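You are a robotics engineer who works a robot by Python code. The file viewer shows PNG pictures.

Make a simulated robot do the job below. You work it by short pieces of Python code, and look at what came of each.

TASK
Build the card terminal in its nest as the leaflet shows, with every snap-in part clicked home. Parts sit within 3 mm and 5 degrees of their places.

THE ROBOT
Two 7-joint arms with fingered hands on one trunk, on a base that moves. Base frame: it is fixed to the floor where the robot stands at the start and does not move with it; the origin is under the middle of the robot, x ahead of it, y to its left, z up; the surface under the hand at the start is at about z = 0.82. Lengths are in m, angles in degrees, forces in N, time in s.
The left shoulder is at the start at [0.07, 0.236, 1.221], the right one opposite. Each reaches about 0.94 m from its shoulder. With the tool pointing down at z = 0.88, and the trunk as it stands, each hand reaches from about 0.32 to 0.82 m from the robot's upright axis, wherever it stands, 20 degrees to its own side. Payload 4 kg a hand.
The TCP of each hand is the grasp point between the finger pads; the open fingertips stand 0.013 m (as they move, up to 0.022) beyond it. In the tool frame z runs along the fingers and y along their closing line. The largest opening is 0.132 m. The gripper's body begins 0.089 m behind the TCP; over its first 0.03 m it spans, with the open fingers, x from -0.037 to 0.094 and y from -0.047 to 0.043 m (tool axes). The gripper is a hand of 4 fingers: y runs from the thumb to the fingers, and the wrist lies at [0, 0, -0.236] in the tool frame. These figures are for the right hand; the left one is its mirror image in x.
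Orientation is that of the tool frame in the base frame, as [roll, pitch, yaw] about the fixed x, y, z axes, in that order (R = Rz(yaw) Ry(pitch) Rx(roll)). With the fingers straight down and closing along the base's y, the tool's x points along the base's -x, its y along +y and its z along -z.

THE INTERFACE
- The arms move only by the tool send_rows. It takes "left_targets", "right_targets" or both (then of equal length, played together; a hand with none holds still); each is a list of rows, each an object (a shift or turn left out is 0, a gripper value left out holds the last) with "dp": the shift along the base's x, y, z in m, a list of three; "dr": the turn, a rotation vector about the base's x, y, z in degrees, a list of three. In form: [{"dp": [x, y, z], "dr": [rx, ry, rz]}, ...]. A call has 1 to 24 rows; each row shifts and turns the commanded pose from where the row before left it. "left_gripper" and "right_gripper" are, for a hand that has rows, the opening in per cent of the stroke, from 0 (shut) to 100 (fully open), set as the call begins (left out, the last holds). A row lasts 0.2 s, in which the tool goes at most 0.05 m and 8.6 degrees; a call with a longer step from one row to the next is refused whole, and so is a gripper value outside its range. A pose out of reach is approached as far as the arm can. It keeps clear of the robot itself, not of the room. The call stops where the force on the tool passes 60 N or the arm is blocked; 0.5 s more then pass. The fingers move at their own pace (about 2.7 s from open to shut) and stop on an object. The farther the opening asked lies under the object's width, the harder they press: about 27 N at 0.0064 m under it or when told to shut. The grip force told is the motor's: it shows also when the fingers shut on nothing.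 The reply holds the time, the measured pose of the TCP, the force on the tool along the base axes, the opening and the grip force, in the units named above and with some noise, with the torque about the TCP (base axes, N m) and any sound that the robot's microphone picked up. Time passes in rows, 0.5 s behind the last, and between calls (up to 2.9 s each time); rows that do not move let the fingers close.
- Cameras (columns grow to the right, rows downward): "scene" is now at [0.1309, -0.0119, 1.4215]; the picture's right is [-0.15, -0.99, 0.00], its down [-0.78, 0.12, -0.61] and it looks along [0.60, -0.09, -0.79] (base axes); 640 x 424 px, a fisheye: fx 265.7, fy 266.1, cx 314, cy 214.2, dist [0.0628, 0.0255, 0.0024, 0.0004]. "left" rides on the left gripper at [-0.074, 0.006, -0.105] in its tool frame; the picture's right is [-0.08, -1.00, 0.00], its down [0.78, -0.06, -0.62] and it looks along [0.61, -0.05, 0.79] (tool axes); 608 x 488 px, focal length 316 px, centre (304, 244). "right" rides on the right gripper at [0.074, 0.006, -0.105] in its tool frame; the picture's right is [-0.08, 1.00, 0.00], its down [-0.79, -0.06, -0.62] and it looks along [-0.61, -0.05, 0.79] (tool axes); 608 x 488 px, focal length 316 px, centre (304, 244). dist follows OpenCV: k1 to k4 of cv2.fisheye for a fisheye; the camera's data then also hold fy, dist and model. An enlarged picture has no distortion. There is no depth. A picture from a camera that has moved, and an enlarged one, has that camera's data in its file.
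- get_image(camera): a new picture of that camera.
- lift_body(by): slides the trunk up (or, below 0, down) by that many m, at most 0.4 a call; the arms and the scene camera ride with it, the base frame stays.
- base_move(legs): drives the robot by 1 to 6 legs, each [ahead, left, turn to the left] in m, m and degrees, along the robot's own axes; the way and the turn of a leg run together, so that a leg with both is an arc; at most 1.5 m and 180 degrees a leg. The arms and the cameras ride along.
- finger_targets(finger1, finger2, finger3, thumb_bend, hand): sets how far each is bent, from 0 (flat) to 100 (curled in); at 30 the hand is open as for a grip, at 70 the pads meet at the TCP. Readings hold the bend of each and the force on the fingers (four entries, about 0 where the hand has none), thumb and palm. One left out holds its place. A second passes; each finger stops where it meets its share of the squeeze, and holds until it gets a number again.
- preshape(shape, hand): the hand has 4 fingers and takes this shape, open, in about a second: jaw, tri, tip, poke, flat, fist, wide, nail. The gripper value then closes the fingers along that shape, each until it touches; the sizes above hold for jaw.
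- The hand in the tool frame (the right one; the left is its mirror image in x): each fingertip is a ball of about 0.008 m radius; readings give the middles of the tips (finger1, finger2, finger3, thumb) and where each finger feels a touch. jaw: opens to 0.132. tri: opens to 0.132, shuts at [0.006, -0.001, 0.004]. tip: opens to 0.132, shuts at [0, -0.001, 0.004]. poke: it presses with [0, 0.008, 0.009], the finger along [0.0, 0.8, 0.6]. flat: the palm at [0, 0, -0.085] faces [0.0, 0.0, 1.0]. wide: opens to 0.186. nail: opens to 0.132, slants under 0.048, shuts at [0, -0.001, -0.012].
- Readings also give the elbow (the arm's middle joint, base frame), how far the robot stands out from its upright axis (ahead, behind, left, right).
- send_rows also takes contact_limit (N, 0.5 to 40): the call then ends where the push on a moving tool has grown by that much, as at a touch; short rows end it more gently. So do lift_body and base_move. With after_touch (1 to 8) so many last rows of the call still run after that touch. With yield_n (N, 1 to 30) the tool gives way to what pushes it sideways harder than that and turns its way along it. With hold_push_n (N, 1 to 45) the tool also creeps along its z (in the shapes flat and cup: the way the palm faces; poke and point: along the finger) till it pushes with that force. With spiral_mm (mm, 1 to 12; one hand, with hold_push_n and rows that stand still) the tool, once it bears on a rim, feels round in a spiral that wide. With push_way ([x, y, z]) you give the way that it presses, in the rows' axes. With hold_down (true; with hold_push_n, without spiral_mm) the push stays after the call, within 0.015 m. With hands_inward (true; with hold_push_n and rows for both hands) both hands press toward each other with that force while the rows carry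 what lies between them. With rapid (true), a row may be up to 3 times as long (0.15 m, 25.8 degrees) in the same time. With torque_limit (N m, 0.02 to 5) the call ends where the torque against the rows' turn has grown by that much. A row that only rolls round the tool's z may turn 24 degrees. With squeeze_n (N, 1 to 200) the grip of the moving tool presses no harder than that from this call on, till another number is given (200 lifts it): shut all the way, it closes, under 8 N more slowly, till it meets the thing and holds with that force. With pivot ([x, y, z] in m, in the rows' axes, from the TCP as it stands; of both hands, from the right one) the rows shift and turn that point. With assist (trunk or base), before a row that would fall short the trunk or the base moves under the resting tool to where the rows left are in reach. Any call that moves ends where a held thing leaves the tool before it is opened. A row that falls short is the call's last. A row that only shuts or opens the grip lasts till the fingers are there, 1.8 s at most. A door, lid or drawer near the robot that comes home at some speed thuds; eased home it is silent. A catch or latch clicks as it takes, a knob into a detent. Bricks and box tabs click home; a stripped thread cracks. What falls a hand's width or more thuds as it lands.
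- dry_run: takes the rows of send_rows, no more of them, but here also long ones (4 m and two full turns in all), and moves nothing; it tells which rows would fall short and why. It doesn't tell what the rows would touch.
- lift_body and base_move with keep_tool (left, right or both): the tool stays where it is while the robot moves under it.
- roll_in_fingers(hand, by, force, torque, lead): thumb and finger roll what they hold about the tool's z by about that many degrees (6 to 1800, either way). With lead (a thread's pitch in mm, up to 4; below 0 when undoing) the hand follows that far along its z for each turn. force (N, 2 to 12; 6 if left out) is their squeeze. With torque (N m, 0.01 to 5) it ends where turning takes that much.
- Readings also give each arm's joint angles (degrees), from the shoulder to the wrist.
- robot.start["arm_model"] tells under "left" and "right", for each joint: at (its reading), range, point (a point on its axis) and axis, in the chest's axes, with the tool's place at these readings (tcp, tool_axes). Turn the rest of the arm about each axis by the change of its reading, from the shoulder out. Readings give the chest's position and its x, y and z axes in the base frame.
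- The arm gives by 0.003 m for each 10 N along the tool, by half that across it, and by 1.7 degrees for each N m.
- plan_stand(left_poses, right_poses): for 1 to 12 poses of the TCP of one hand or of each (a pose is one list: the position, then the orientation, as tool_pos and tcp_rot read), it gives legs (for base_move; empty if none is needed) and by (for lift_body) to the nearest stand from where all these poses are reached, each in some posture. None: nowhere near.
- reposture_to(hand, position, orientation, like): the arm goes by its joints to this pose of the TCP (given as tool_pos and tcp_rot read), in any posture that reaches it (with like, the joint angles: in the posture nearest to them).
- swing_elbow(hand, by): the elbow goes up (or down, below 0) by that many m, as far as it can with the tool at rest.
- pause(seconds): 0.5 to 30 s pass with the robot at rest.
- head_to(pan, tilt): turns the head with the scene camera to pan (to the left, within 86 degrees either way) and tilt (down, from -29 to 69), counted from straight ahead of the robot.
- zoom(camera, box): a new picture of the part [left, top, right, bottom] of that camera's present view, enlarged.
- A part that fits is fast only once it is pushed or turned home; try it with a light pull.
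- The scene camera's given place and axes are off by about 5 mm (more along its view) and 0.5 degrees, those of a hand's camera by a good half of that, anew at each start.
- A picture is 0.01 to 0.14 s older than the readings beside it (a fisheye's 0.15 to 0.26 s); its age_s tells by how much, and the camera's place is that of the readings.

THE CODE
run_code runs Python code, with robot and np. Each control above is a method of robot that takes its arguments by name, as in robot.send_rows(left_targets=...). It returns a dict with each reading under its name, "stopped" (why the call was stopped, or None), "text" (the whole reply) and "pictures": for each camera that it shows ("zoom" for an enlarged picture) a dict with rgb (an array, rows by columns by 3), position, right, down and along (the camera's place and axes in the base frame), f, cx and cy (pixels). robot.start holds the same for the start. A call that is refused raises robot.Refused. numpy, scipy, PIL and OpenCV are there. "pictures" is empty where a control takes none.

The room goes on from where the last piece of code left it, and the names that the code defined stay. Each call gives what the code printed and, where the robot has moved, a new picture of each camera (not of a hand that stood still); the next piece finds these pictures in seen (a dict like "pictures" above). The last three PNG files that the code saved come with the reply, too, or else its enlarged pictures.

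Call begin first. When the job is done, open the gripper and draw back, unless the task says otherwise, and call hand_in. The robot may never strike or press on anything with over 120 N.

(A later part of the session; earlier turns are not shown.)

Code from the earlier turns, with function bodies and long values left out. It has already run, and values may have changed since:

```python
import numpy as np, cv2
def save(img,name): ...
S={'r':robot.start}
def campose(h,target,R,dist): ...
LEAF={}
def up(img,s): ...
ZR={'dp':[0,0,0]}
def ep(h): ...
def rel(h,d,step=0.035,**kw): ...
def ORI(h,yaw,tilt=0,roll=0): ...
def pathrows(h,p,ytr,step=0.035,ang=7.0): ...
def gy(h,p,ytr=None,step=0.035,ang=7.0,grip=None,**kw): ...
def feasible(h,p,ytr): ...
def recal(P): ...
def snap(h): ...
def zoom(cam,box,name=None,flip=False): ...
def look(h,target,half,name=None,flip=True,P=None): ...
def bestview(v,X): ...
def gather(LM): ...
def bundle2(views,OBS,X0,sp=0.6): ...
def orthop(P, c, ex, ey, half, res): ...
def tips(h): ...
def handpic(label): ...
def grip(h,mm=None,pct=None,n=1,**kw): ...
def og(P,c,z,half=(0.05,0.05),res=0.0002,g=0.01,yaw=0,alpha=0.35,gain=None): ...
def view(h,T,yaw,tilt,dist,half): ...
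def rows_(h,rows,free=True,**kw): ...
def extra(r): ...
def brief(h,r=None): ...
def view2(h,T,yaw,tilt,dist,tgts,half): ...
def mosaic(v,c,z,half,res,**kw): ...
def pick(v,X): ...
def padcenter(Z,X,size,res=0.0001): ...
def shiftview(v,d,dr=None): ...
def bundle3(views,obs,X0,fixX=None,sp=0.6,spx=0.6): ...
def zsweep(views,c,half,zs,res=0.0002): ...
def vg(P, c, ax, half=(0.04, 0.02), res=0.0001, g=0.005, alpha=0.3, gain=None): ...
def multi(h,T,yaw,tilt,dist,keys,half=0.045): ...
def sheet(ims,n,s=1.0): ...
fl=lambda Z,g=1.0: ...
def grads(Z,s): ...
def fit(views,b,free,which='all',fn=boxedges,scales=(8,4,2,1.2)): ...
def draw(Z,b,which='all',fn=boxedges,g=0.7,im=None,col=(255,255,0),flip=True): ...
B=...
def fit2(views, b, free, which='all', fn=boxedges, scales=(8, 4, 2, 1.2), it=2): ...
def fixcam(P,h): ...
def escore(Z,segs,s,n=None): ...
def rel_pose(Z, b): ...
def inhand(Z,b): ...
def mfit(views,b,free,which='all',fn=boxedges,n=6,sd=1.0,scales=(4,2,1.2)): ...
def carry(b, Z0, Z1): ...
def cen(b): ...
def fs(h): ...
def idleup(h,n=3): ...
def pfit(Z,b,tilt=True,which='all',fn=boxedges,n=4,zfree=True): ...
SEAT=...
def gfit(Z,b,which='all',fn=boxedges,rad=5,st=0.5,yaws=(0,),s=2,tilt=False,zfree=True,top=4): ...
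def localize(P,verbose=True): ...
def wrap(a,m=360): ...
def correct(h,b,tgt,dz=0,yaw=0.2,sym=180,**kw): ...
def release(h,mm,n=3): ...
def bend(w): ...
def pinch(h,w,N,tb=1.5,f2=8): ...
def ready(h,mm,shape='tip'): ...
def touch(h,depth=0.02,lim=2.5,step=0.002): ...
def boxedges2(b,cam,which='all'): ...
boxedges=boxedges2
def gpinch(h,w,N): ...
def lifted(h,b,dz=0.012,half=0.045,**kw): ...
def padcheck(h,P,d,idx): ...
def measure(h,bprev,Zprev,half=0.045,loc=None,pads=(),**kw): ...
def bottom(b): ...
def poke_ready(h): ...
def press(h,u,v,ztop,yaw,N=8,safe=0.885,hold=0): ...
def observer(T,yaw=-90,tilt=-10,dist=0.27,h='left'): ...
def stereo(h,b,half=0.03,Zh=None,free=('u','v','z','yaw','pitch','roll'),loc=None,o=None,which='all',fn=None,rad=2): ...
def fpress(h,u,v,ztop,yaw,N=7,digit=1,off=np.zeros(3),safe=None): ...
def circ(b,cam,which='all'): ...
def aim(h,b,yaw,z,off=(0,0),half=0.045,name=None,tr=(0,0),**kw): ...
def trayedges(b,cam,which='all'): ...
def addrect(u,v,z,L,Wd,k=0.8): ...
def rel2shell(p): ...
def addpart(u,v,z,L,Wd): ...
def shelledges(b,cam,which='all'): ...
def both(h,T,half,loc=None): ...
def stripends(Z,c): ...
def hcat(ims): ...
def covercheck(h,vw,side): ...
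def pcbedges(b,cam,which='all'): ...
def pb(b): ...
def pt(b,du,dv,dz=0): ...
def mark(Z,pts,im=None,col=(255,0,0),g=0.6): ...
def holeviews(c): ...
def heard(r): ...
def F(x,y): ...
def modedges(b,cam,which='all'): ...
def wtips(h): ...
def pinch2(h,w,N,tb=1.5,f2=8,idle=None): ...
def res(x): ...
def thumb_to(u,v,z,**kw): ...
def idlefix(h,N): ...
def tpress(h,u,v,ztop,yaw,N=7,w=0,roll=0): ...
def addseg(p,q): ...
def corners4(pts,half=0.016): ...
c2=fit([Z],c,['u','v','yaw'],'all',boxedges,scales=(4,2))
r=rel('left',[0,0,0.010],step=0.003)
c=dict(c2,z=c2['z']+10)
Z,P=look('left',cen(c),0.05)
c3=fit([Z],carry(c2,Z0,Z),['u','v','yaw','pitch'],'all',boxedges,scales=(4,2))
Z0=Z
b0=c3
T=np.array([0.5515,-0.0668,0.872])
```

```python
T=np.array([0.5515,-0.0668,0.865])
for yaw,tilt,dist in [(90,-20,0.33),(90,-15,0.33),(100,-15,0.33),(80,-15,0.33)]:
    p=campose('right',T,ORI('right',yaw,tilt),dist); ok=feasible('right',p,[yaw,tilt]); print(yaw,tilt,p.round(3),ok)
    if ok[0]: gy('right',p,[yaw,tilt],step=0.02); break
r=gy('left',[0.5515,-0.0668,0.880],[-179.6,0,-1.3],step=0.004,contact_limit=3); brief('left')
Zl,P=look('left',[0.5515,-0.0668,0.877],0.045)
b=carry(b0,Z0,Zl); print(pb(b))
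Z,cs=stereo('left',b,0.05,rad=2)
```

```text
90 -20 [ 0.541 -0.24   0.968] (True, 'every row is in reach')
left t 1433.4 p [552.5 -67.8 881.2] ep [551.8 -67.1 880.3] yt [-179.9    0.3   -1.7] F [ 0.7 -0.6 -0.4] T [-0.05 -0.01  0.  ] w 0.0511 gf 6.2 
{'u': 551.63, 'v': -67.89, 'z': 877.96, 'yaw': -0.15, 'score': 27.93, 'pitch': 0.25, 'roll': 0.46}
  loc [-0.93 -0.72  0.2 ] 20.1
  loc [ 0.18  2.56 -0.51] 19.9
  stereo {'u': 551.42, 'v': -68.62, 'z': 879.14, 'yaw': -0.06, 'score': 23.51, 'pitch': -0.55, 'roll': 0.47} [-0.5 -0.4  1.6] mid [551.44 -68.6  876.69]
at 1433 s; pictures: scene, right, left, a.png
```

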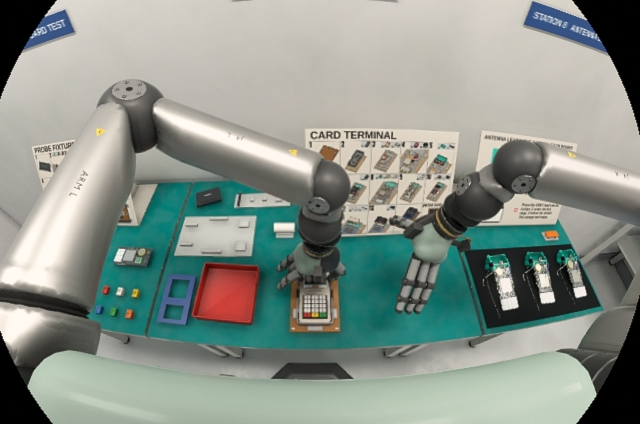

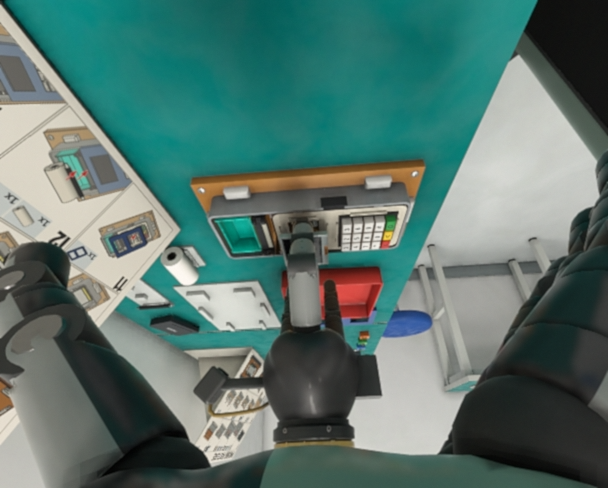

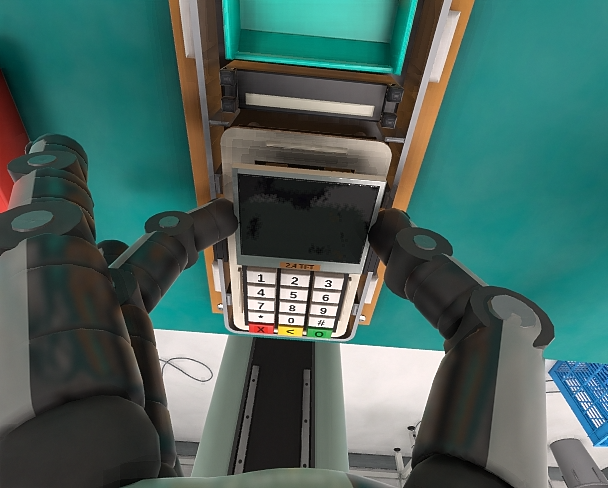

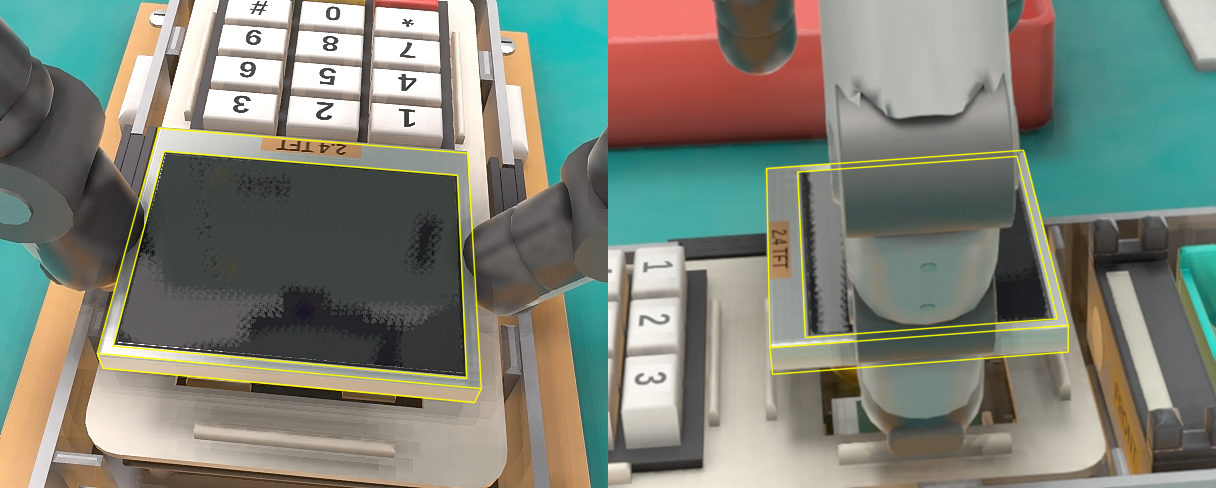

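```python
r=correct('left',cs,SEAT['disp'],dz=-7,yaw=0.1,contact_limit=3); brief('left'); print(heard(r))
b=dict(cs,u=SEAT['disp'][0],v=SEAT['disp'][1],z=cs['z']-7)
Z,cs=stereo('left',b,0.05,rad=1.5)
def ribs(b,cam,which='all'):
    segs=[]
    for s in (-1,1):
        for off in (0,2):
            for dz in (0,):
                segs.append([pt(b,s*(23.35+off),-17,dz),pt(b,s*(23.35+off),17,dz)])
                segs.append([pt(b,-13.5,s*(28.35+off),dz),pt(b,13.5,s*(28.35+off),dz)])
    return segs
rb=dict(u=SEAT['disp'][0],v=SEAT['disp'][1],z=857,yaw=0.1)
ims=[]
for h in ('left','right'):
    P=snap(h); Zz,_=look(h,[0.5515,-0.0668,0.86],0.042,P=P); d,s=localize(P); shiftview([Zz,P],d)
    ims.append(np.vstack([Zz['rgb'][::-1,::-1],draw(Zz,rb,'all',ribs)]))
save(np.hstack(ims),'b.png')
```

```text
correct [ 0.13  1.82 -7.  ] 0.16
left t 1434.4 p [552.3 -65.3 871.9] ep [552.  -65.3 873. ] yt [-179.8   -0.2   -1.8] F [ 0.5  0.7 -0.4] T [ 0.   -0.02  0.  ] w 0.0511 gf 6.3 
['left_touch: [-, [0.0001, 0.0277, 0.0052], -, [-0.0002, -0.029, 0.0039]]']
  loc [-0.34 -0.61  0.26] 19.5
  loc [ 0.16  2.5  -0.54] 19.0
  stereo {'u': 552.21, 'v': -66.6, 'z': 871.28, 'yaw': -0.07, 'score': 24.37, 'pitch': 0.3, 'roll': 0.44} [-0.5 -0.4  1.5] mid [552.2  -66.58 868.83]
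  loc [-0.35 -0.61  0.26] 19.8
  loc [ 0.16  2.49 -0.53] 19.5
at 1434 s; pictures: scene, left, a.png, b.png
```

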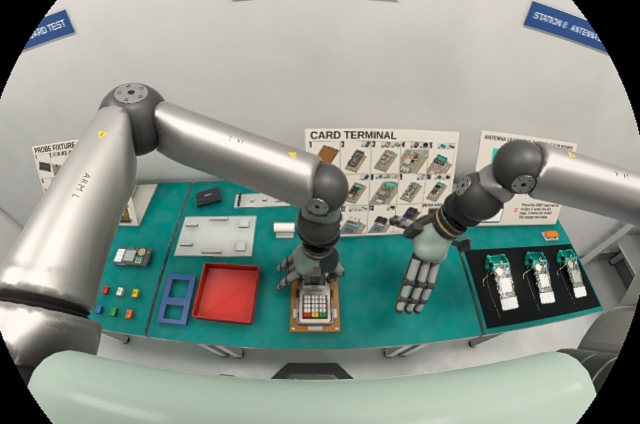

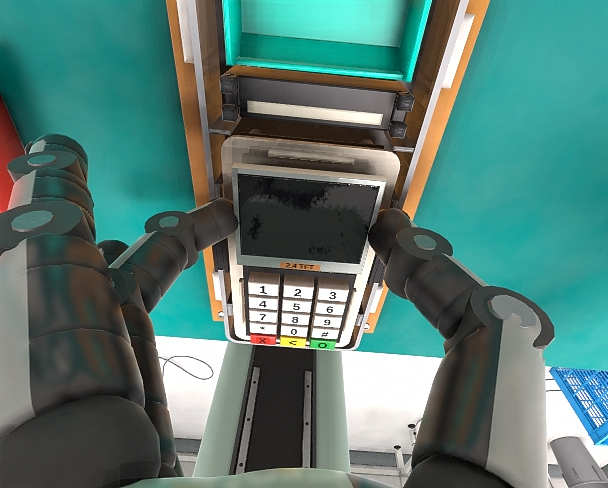

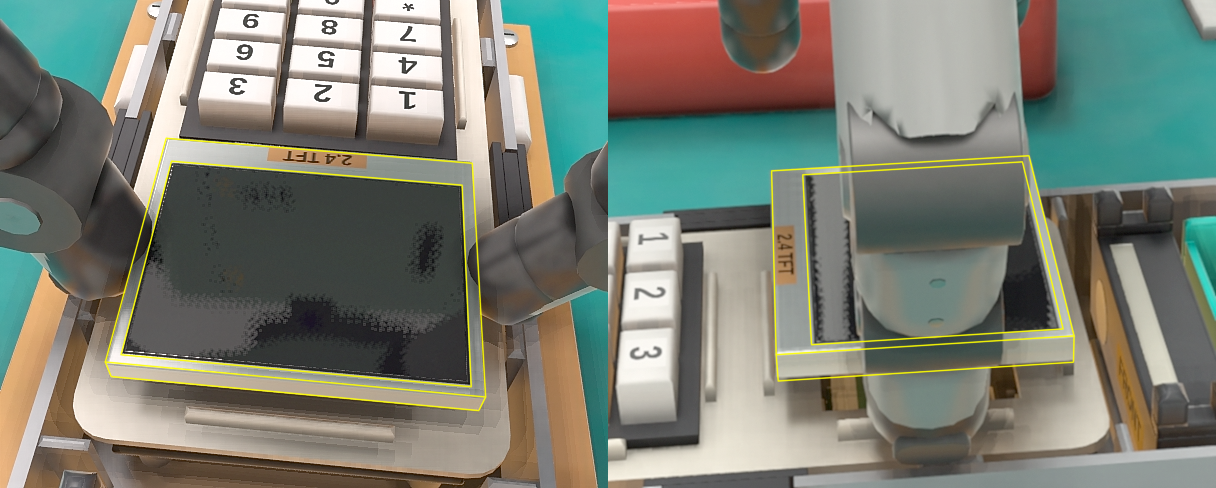

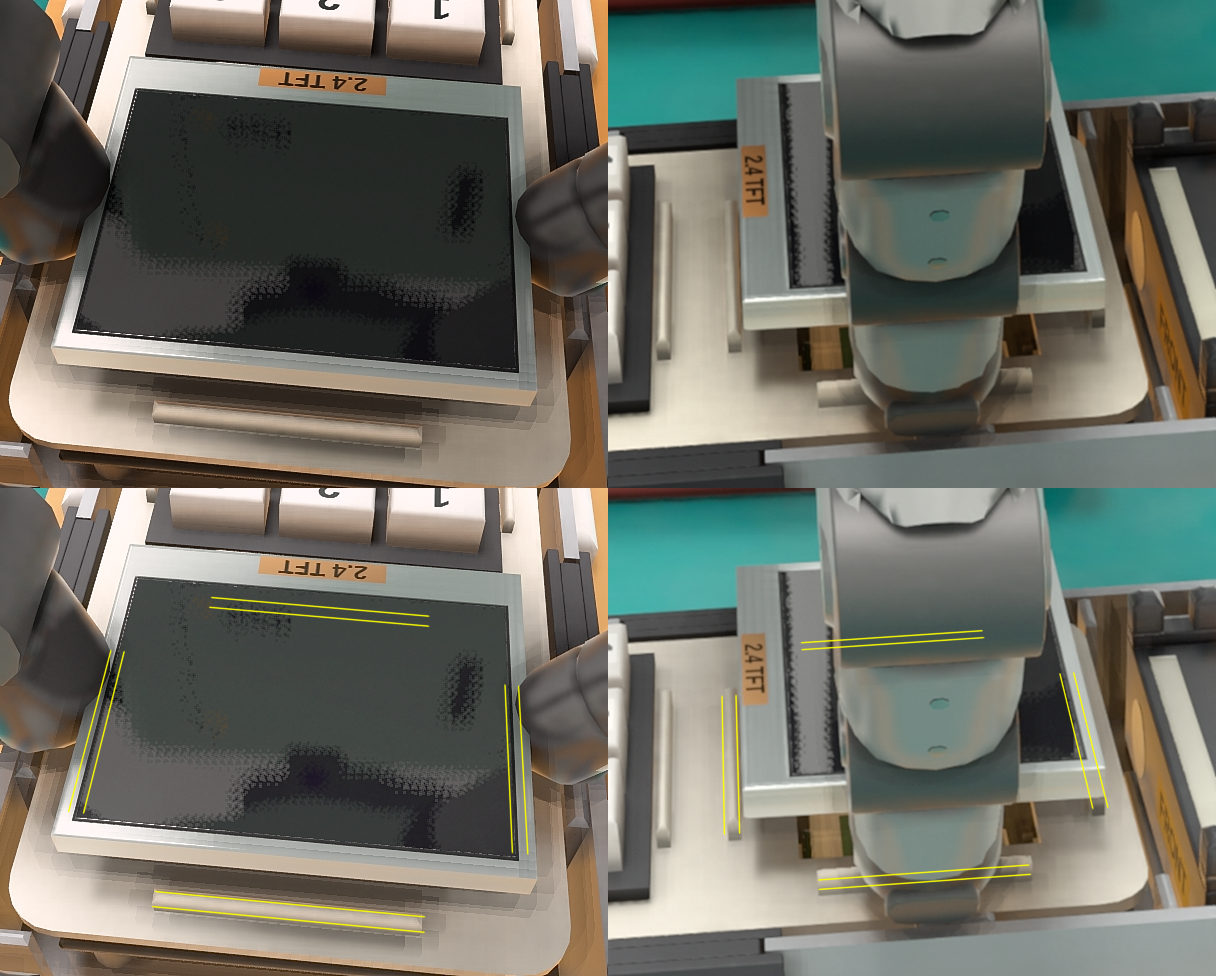

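```python
r=rows_('left',[{'dp':[-0.0005,-0.0002,-0.001]}]+[ZR]*2,contact_limit=3)
r=touch('left',0.007,2.5,0.001); print(heard(r)); fs('left')
b=dict(cs,u=SEAT['disp'][0],v=SEAT['disp'][1],z=ep('left')[2]*1000-1.7)
Z,cs=stereo('left',b,0.05,rad=1.5)
```

```text
>> stopped in row 4 (left hand): TOUCH
left t 1436.5 p [551.1 -68.5 871.1] ep [551.5 -65.5 871.1] yt [-179.8   -0.3   -1.7] F [0.8 0.5 0.6] T [-0.    0.03  0.01] w 0.0511 gf 5.9 STOP
['left_touch: [-, [0.0003, 0.0289, 0.0053], -, [-0.0002, -0.0298, 0.0034]]']
   fingers [[-23.4, 85.0, 0.8], [-0.2, 32.4, 5.3], [23.0, 81.9, 2.9], [-0.4, -36.7, 4.3]] [18.0, 55.0, 22.0, 54.0] [0.0, 6.3, 0.0, 0.0, 6.2, 0.0] 0.0511
  loc [-0.28 -0.51  0.52] 20.5
  loc [ 0.11  2.45 -0.49] 19.9
  stereo {'u': 551.21, 'v': -67.58, 'z': 870.18, 'yaw': 0.06, 'score': 25.07, 'pitch': 0.21, 'roll': 0.36} [-0.5 -0.3  1.4] mid [551.2  -67.56 867.73]
at 1436 s; pictures: scene, a.png
```

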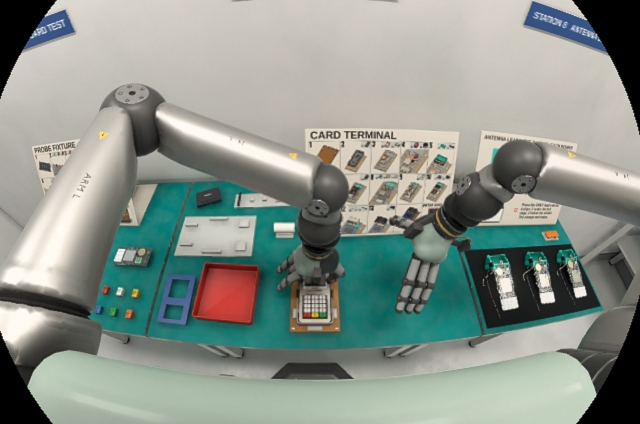

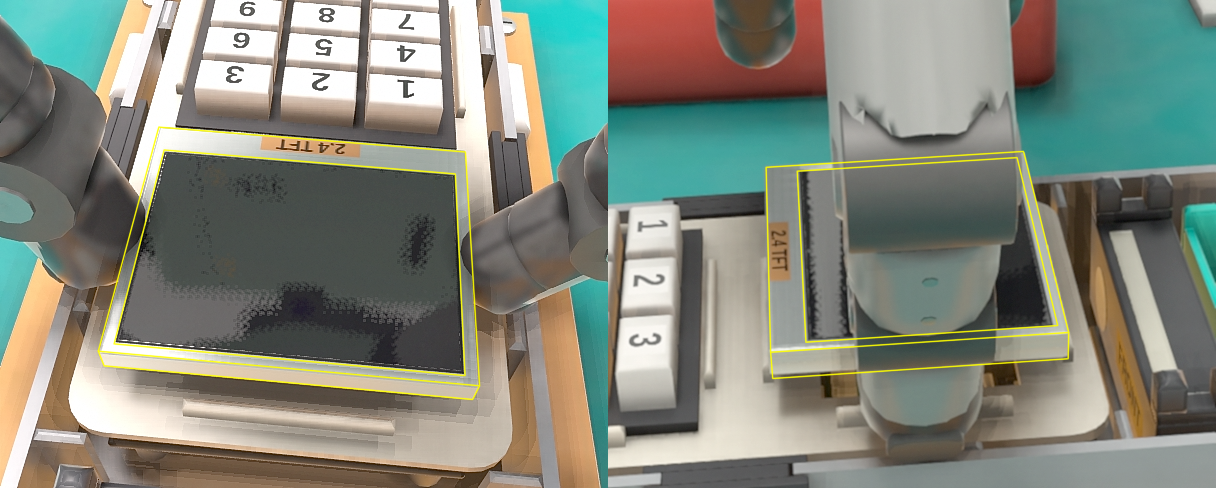

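```python
r=rows_('left',[{'dp':[0.0003,0.0008,0.0002]}]+[ZR]*2); brief('left')
Z,cs=stereo('left',dict(cs,u=551.55,v=-66.8),0.05,rad=1)
```

```text
left t 1437.1 p [551.5 -65.3 872.4] ep [551.8 -64.7 871.3] yt [-179.8   -0.1   -1.9] F [-0.8  0.5  1.6] T [-0.02 -0.01  0.01] w 0.0511 gf 5.9 
  loc [ 0.02 -0.79  0.11] 20.4
  loc [ 0.18  2.52 -0.48] 19.5
  stereo {'u': 552.15, 'v': -66.38, 'z': 870.29, 'yaw': -0.11, 'score': 24.51, 'pitch': 0.1, 'roll': 0.31} [-0.5 -0.3  1.5] mid [552.15 -66.36 867.84]
at 1437 s; pictures: scene, a.png
```

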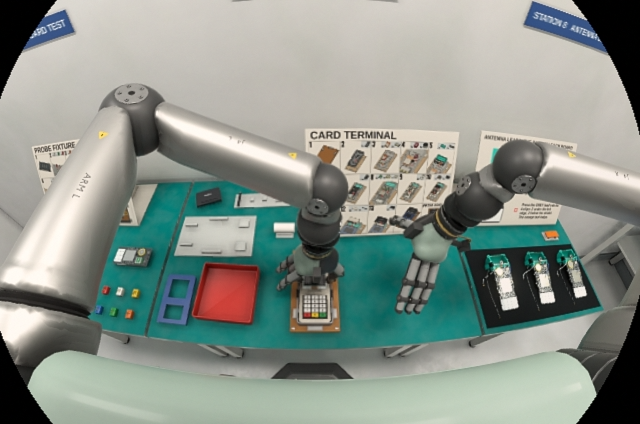

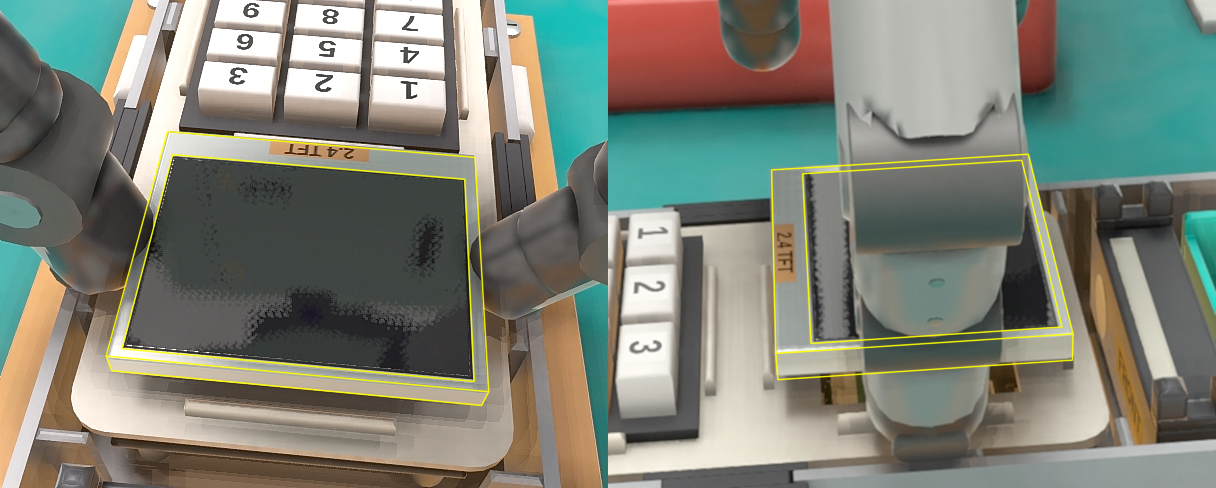

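```python
r=grip('left',61,n=4); print(heard(r)); fs('left'); brief('left')
r=rel('left',[0,0,0.025],step=0.005); print(heard(r)); brief('left')
Z,cs=stereo('left',dict(cs,u=551.55,v=-66.8,z=860,pitch=0,roll=0),0.05,rad=1.5)
c=dict(cs,pitch=0,roll=0)
corners4([pt(c,20,-20,-2)*1000,pt(c,20,20,-2)*1000,pt(c,-18,-24,-2)*1000,pt(c,18,-24,-2)*1000],0.018)
```

```text
[]
   fingers [[-22.7, 99.2, -8.7], [0.7, 38.3, 5.5], [23.1, 100.3, -10.1], [0.2, -39.7, 3.6]] [3.0, 52.0, 3.0, 52.0] [0.1, 0.0, 0.1, 0.0, 0.0, 0.1] 0.0603
left t 1439.2 p [551.5 -65.3 872.5] ep [551.8 -64.7 871.3] yt [-179.8   -0.1   -1.9] F [0.5 0.5 0.9] T [ 0.02  0.02 -0.03] w 0.0603 gf 0.0 
[]
left t 1441.0 p [551.1 -63.7 896.3] ep [551.6 -64.4 896.3] yt [-179.8   -0.1   -1.9] F [-0.2  0.1  0.2] T [ 0.01 -0.03  0.  ] w 0.0603 gf 0.0 
  loc [-0.1  -1.15  0.1 ] 22.1
  loc [ 0.12  2.54 -0.53] 20.2
  stereo {'u': 551.77, 'v': -66.77, 'z': 860.32, 'yaw': -0.0, 'score': 26.55, 'pitch': -0.17, 'roll': -0.41} [-0.8 -2.5 35.7] mid [551.78 -66.79 857.87]
at 1441 s; pictures: scene, left, a.png, b.png
```

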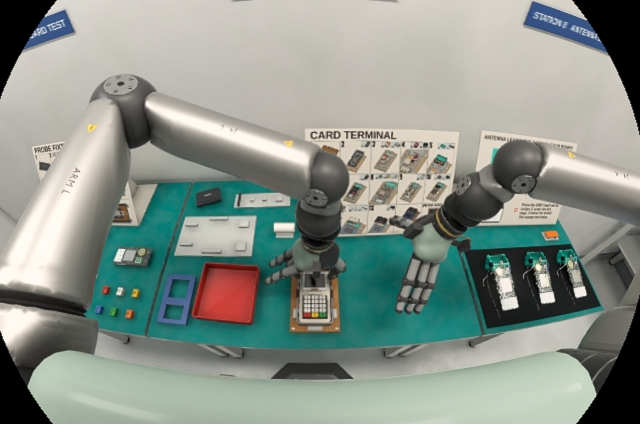

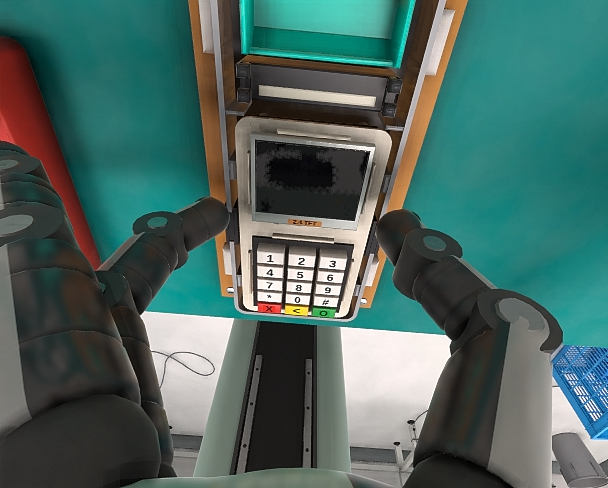

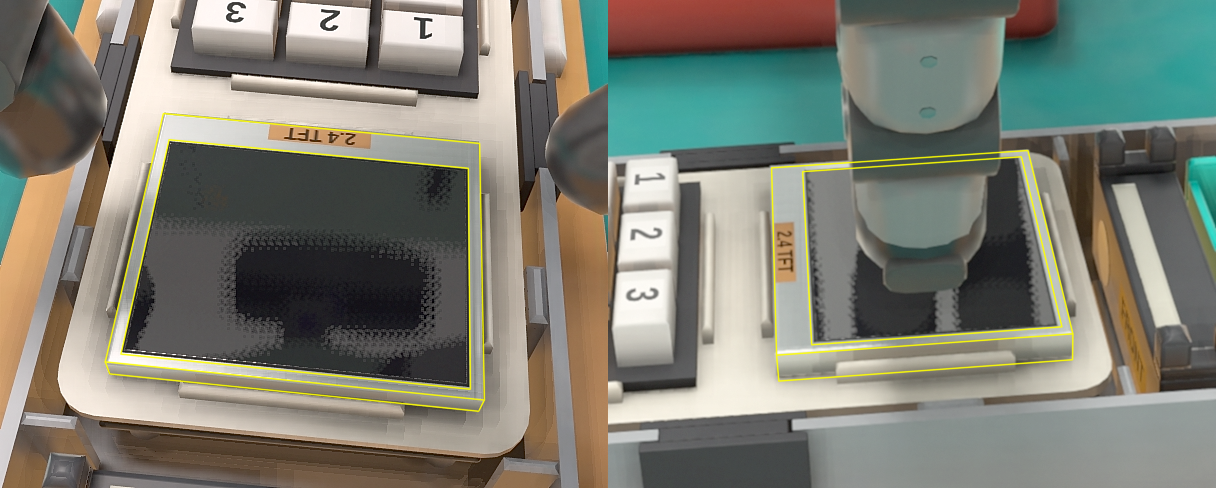

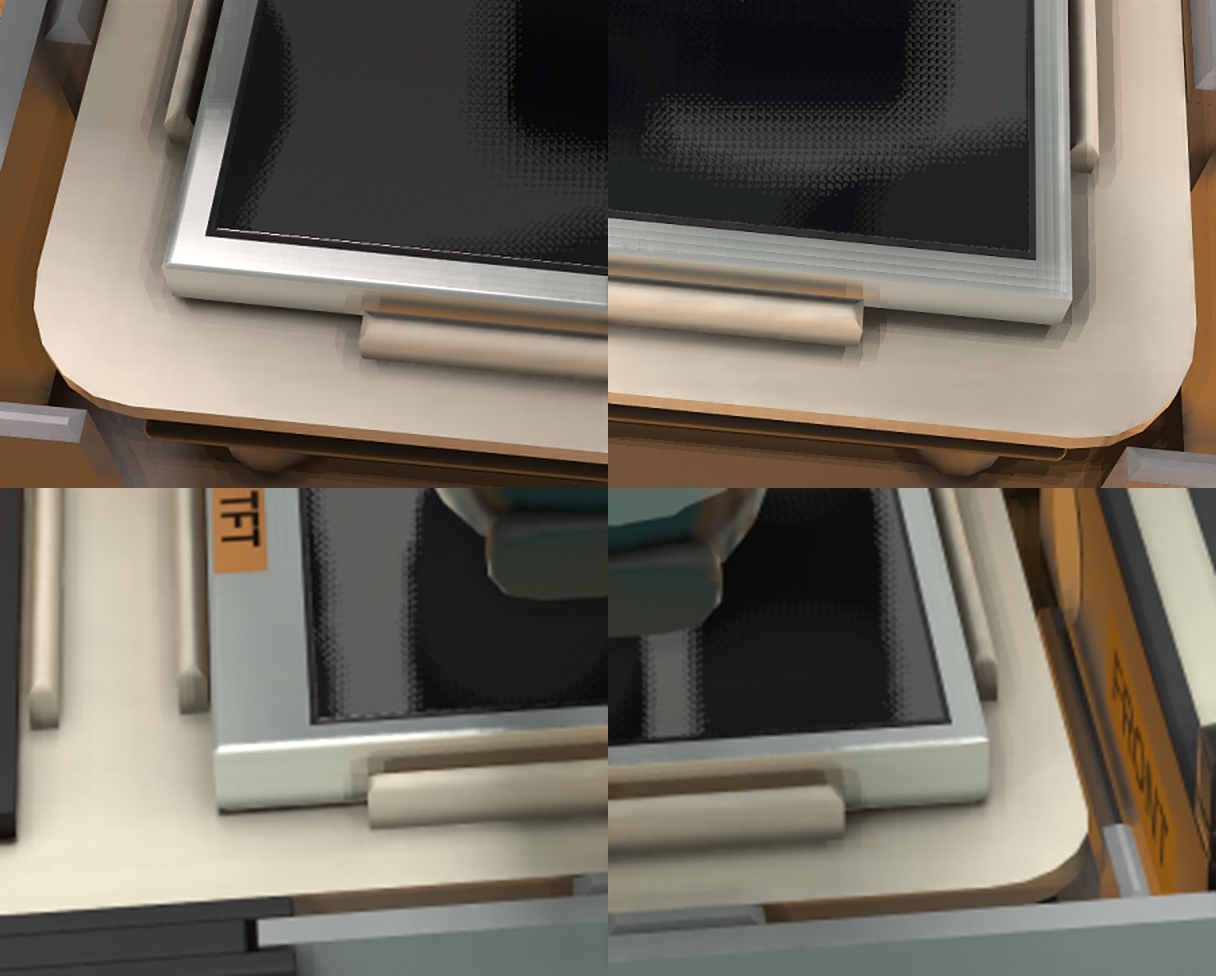

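```python
B['disp_placed']=cs
ok=tpress('left',551.7,-66.8,860,-180,N=8,w=7,roll=0); print(ok)
ready('left',60,'tip')
gy('left',[0.55,0.0,0.95],[-150,0,0],step=0.02)
save(up(LEAF[11],1.9),'a.png'); save(up(LEAF[12],1.9),'b.png'); save(up(LEAF[13],1.9),'c.png')
```

```text
fingers [[-23.0, 99.7, -10.3], [-0.1, 11.4, 4.4], [23.0, 101.7, -11.5], [-0.2, -13.4, 3.8]] [3.0, 68.0, 2.0, 68.0] [0.0, 0.1, 0.0, 0.1, 0.1, 0.1] 0.0062
   >> stopped in row 8 (left hand): TOUCH
left t 1447.6 p [552.5 -67.6 875.2] ep [551.7 -67.  875.2] yt [-179.9   -0.4   -0.2] F [ 0.9 -0.6 -0.1] T [-0.01 -0.02  0.02] w 0.007 gf 0.0 STOP
[]
left t 1448.9 p [553.9 -69.3 874.2] ep [551.7 -67.  874.2] yt [-179.8   -0.3    0.1] F [-0.7 -0.9  7.5] T [-0.12 -0.01 -0.01] w 0.0067 gf 0.0 
['left_touch: [-, -, -, [-0.0017, -0.0129, 0.0147]]']
False
   fingers [[-23.3, 102.4, -11.9], [0.1, 38.2, 5.2], [22.6, 102.6, -12.2], [0.1, -38.4, 2.7]] [1.0, 52.0, 1.0, 52.0] [0.0, 0.1, 0.1, 0.0, 0.1, 0.1] 0.0598
at 1454 s; pictures: scene, left, a.png, b.png, c.png
```

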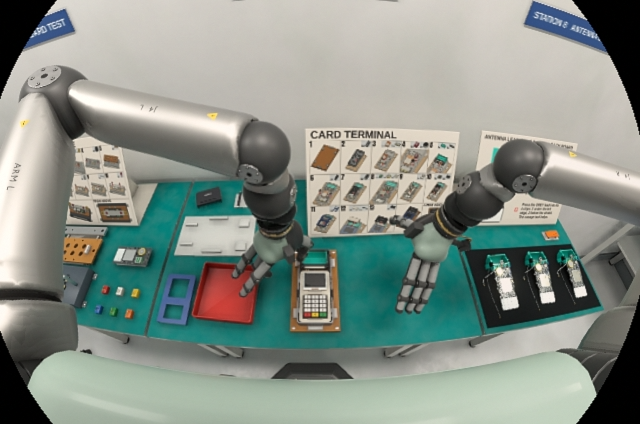

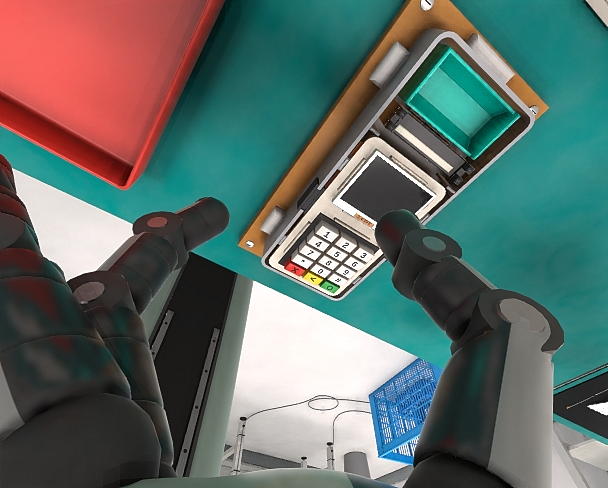

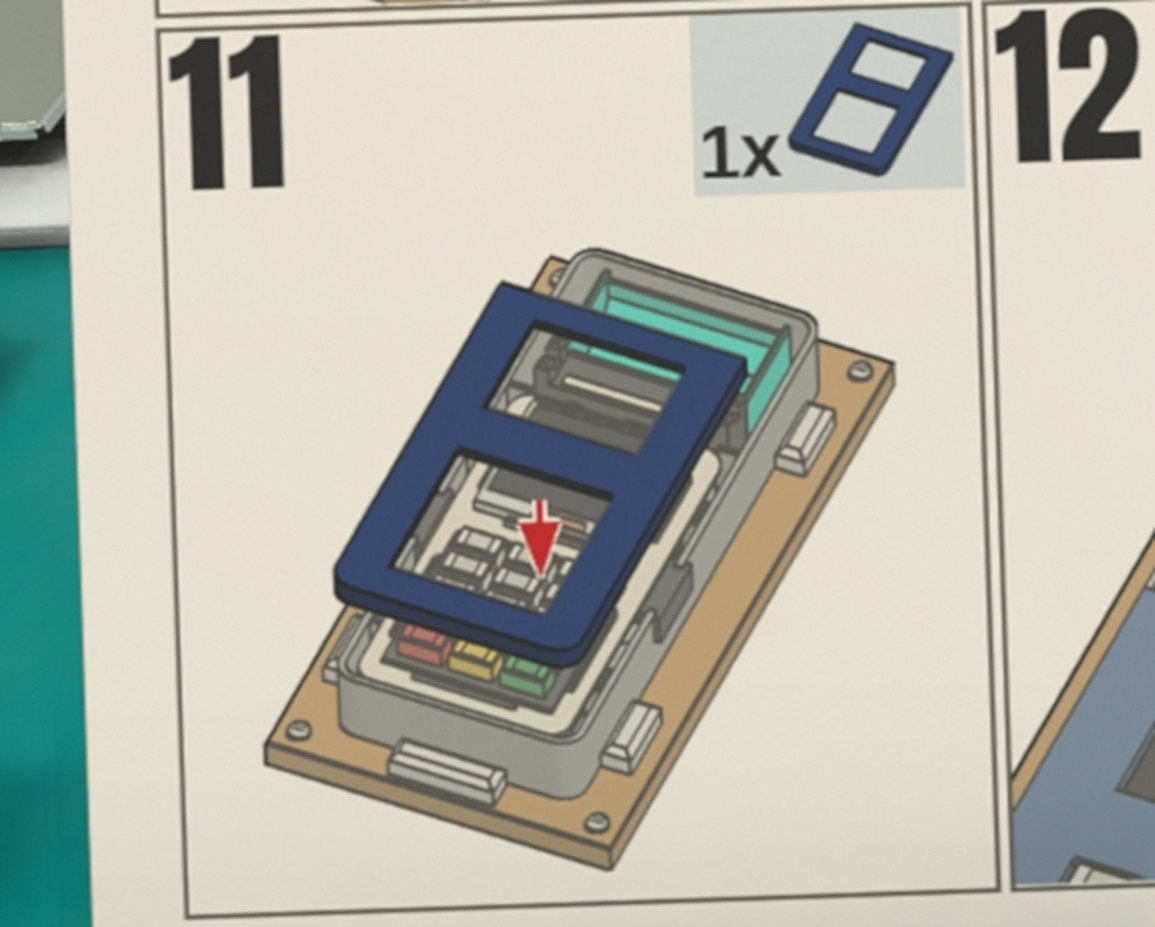

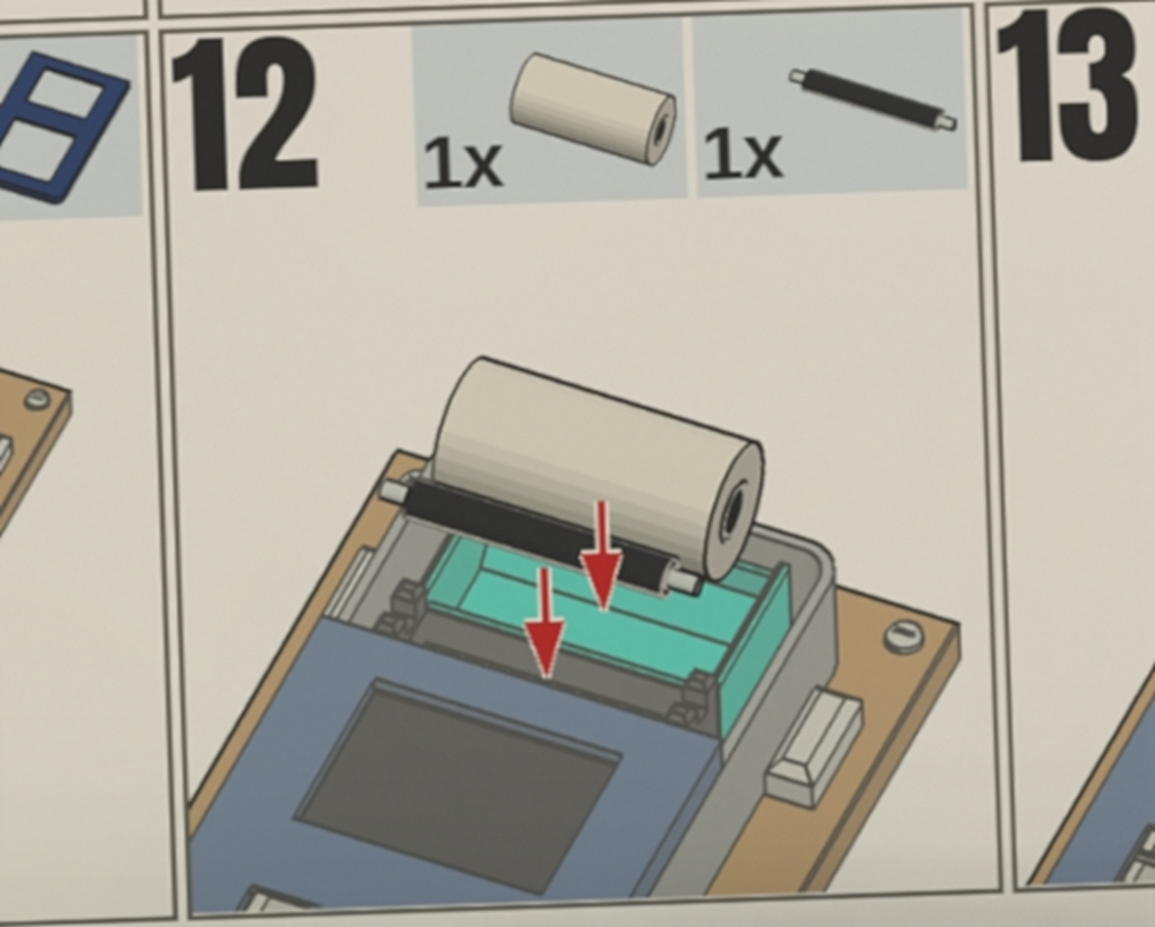

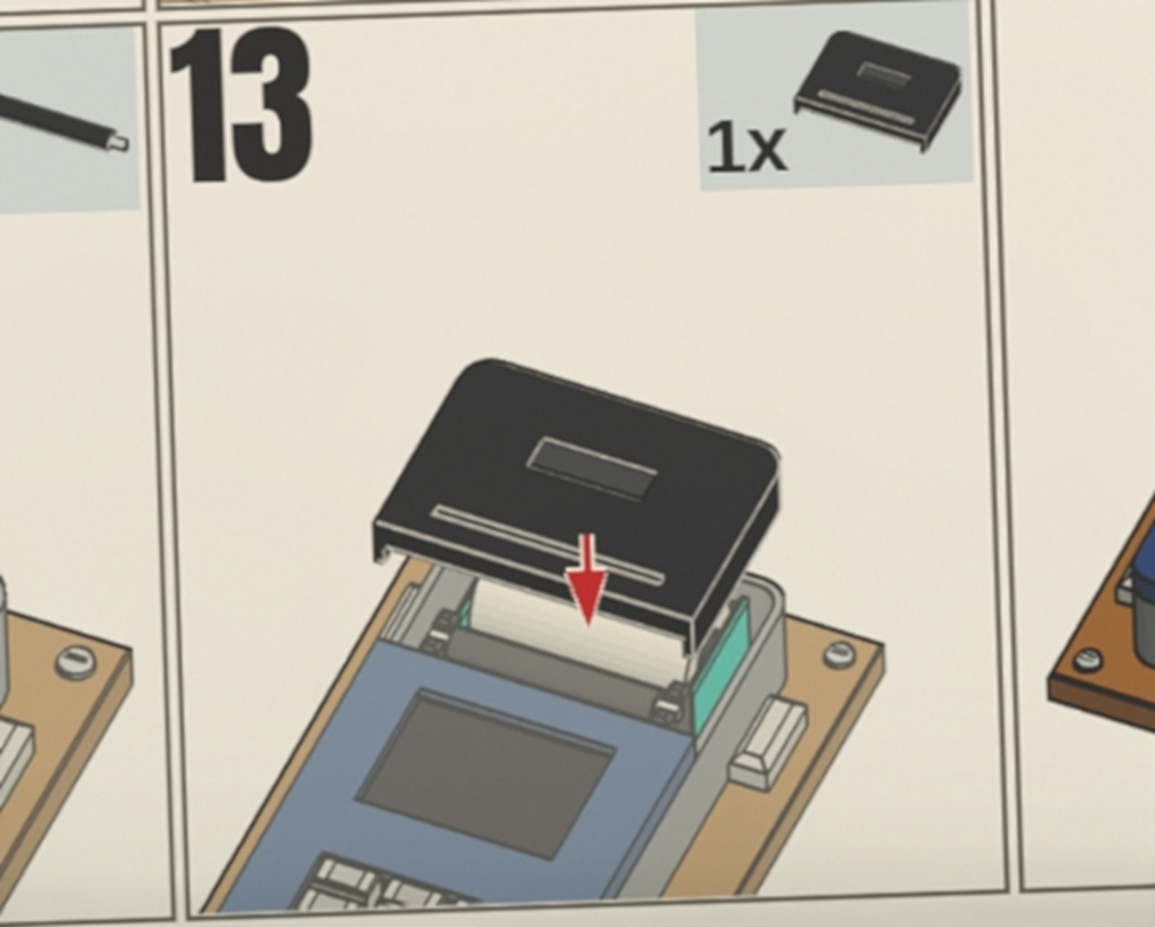

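```python
gy('right',[0.56,-0.25,0.99],[90,-5])
save(up(LEAF[14],1.5),'c.png')
T=np.array([0.51,0.305,0.828])
gy('left',[0.52,0.15,0.96],[-90,0,0])
ready('left',110,'tip')
for yaw,tilt,dist in [(-90,0,0.25),(0,0,0.25),(-180,0,0.25),(90,0,0.25)]:
    p=campose('left',T,ORI('left',yaw,tilt),dist); print(yaw,p.round(3),feasible('left',p,[yaw,tilt]))
observer(T,-90,0,0.25,'left')
Z1,P1=look('left',T,0.085,'a.png')
```

```text
fingers [[-23.3, 102.4, -11.9], [0.3, 62.1, 5.7], [22.6, 102.6, -12.2], [-0.2, -64.7, 3.4]] [1.0, 37.0, 1.0, 38.0] [0.1, 0.0, 0.0, 0.0, 0.1, 0.1] 0.1086
-90 [0.503 0.384 0.921] (False, 'left hand would fall short: row 4 (row 4: joint 3, 5 at its end (1 is at the shoulder); short by 0.014 m and 0.0 degrees; another posture of the arm reaches the last pose; with assist the robot looks for a place from which the rows are in reach)')
0 [0.431 0.298 0.921] (False, 'left hand would fall short: row 3, 4, 5, 6 (row 3: joint 4, 5 at its end (1 is at the shoulder); short by 0.03 m and 14.0 degrees; the last pose is in reach with the trunk moved by 0.05 m; with assist the robot looks for a place from which the rows are in reach)')
-180 [0.589 0.312 0.921] (True, 'every row is in reach')
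90 [0.517 0.226 0.921] (True, 'every row is in reach')
observer [0.503 0.384 0.921] left hand would fall short: row 4 (row 4: joint 3, 5 at its end (1 is at the shoulder); short by 0.014 m and 0.0 degrees; another posture of the arm reaches the last pose; with assist the robot looks for a place from which the rows are in reach)
Traceback (most recent call last):
  File "code228", line 9, in <module>
    Z1,P1=look('left',T,0.085,'a.png')
          ~~~~^^^^^^^^^^^^^^^^^^^^^^^^
  File "code23", line 76, in look
    return zoom(h,box,name,flip and h!='scene'),P
           ~~~~^^^^^^^^^^^^^^^^^^^^^^^^^^^^^^^^
  File "code23", line 69, in zoom
    P=fixcam(robot.zoom(camera=cam,box=[int(b) for b in box])['pictures']['zoom'],cam)
             ~~~~~~~~~~^^^^^^^^^^^^^^^^^^^^^^^^^^^^^^^^^^^^^^
Refused: -159 is not a number from 0 to 488
at 1459 s; pictures: scene, right, left, c.png
```

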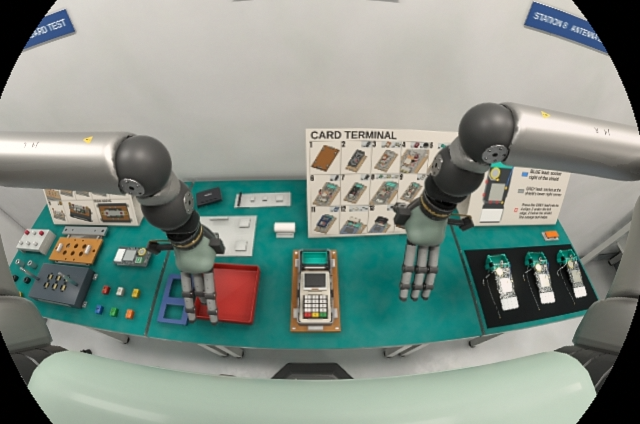

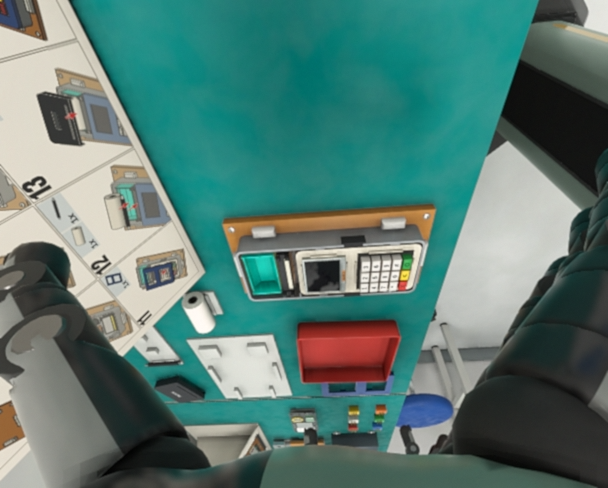

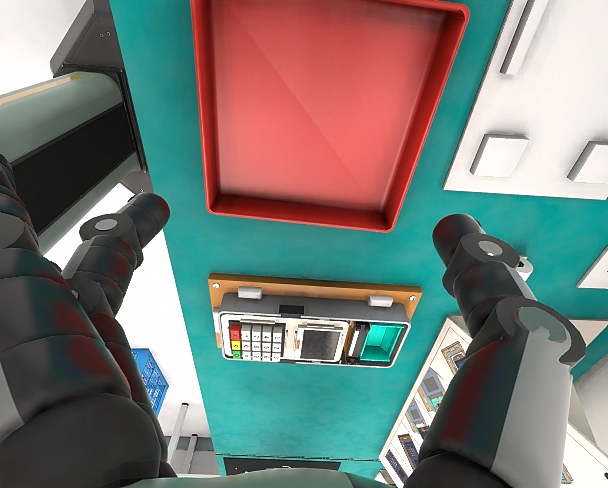

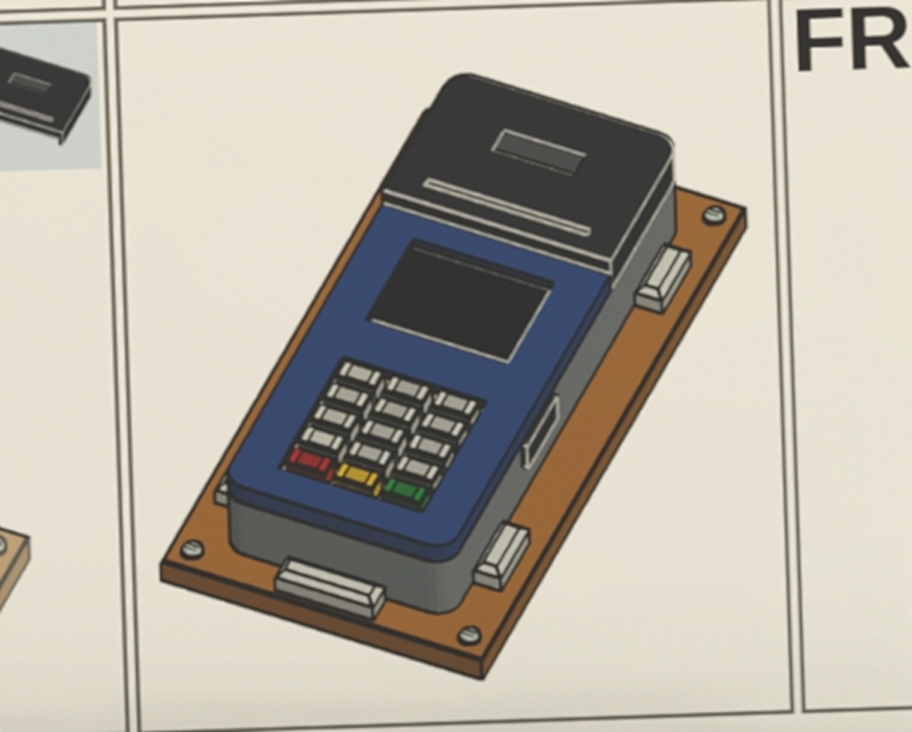

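```python
gy('left',[0.57,0.24,0.95],[-150,0,0])
observer(T,-180,0,0.25,'left')
Z1,P1=look('left',T,0.075,'a.png')
Z1a,_=look('left',[0.575,0.335,0.826],0.025,'b.png',P=P1)
Z1b,_=look('left',[0.575,0.275,0.826],0.025,'c.png',P=P1)
```

```text
observer [0.589 0.312 0.921] True
at 1464 s; pictures: scene, left, a.png, b.png, c.png
```

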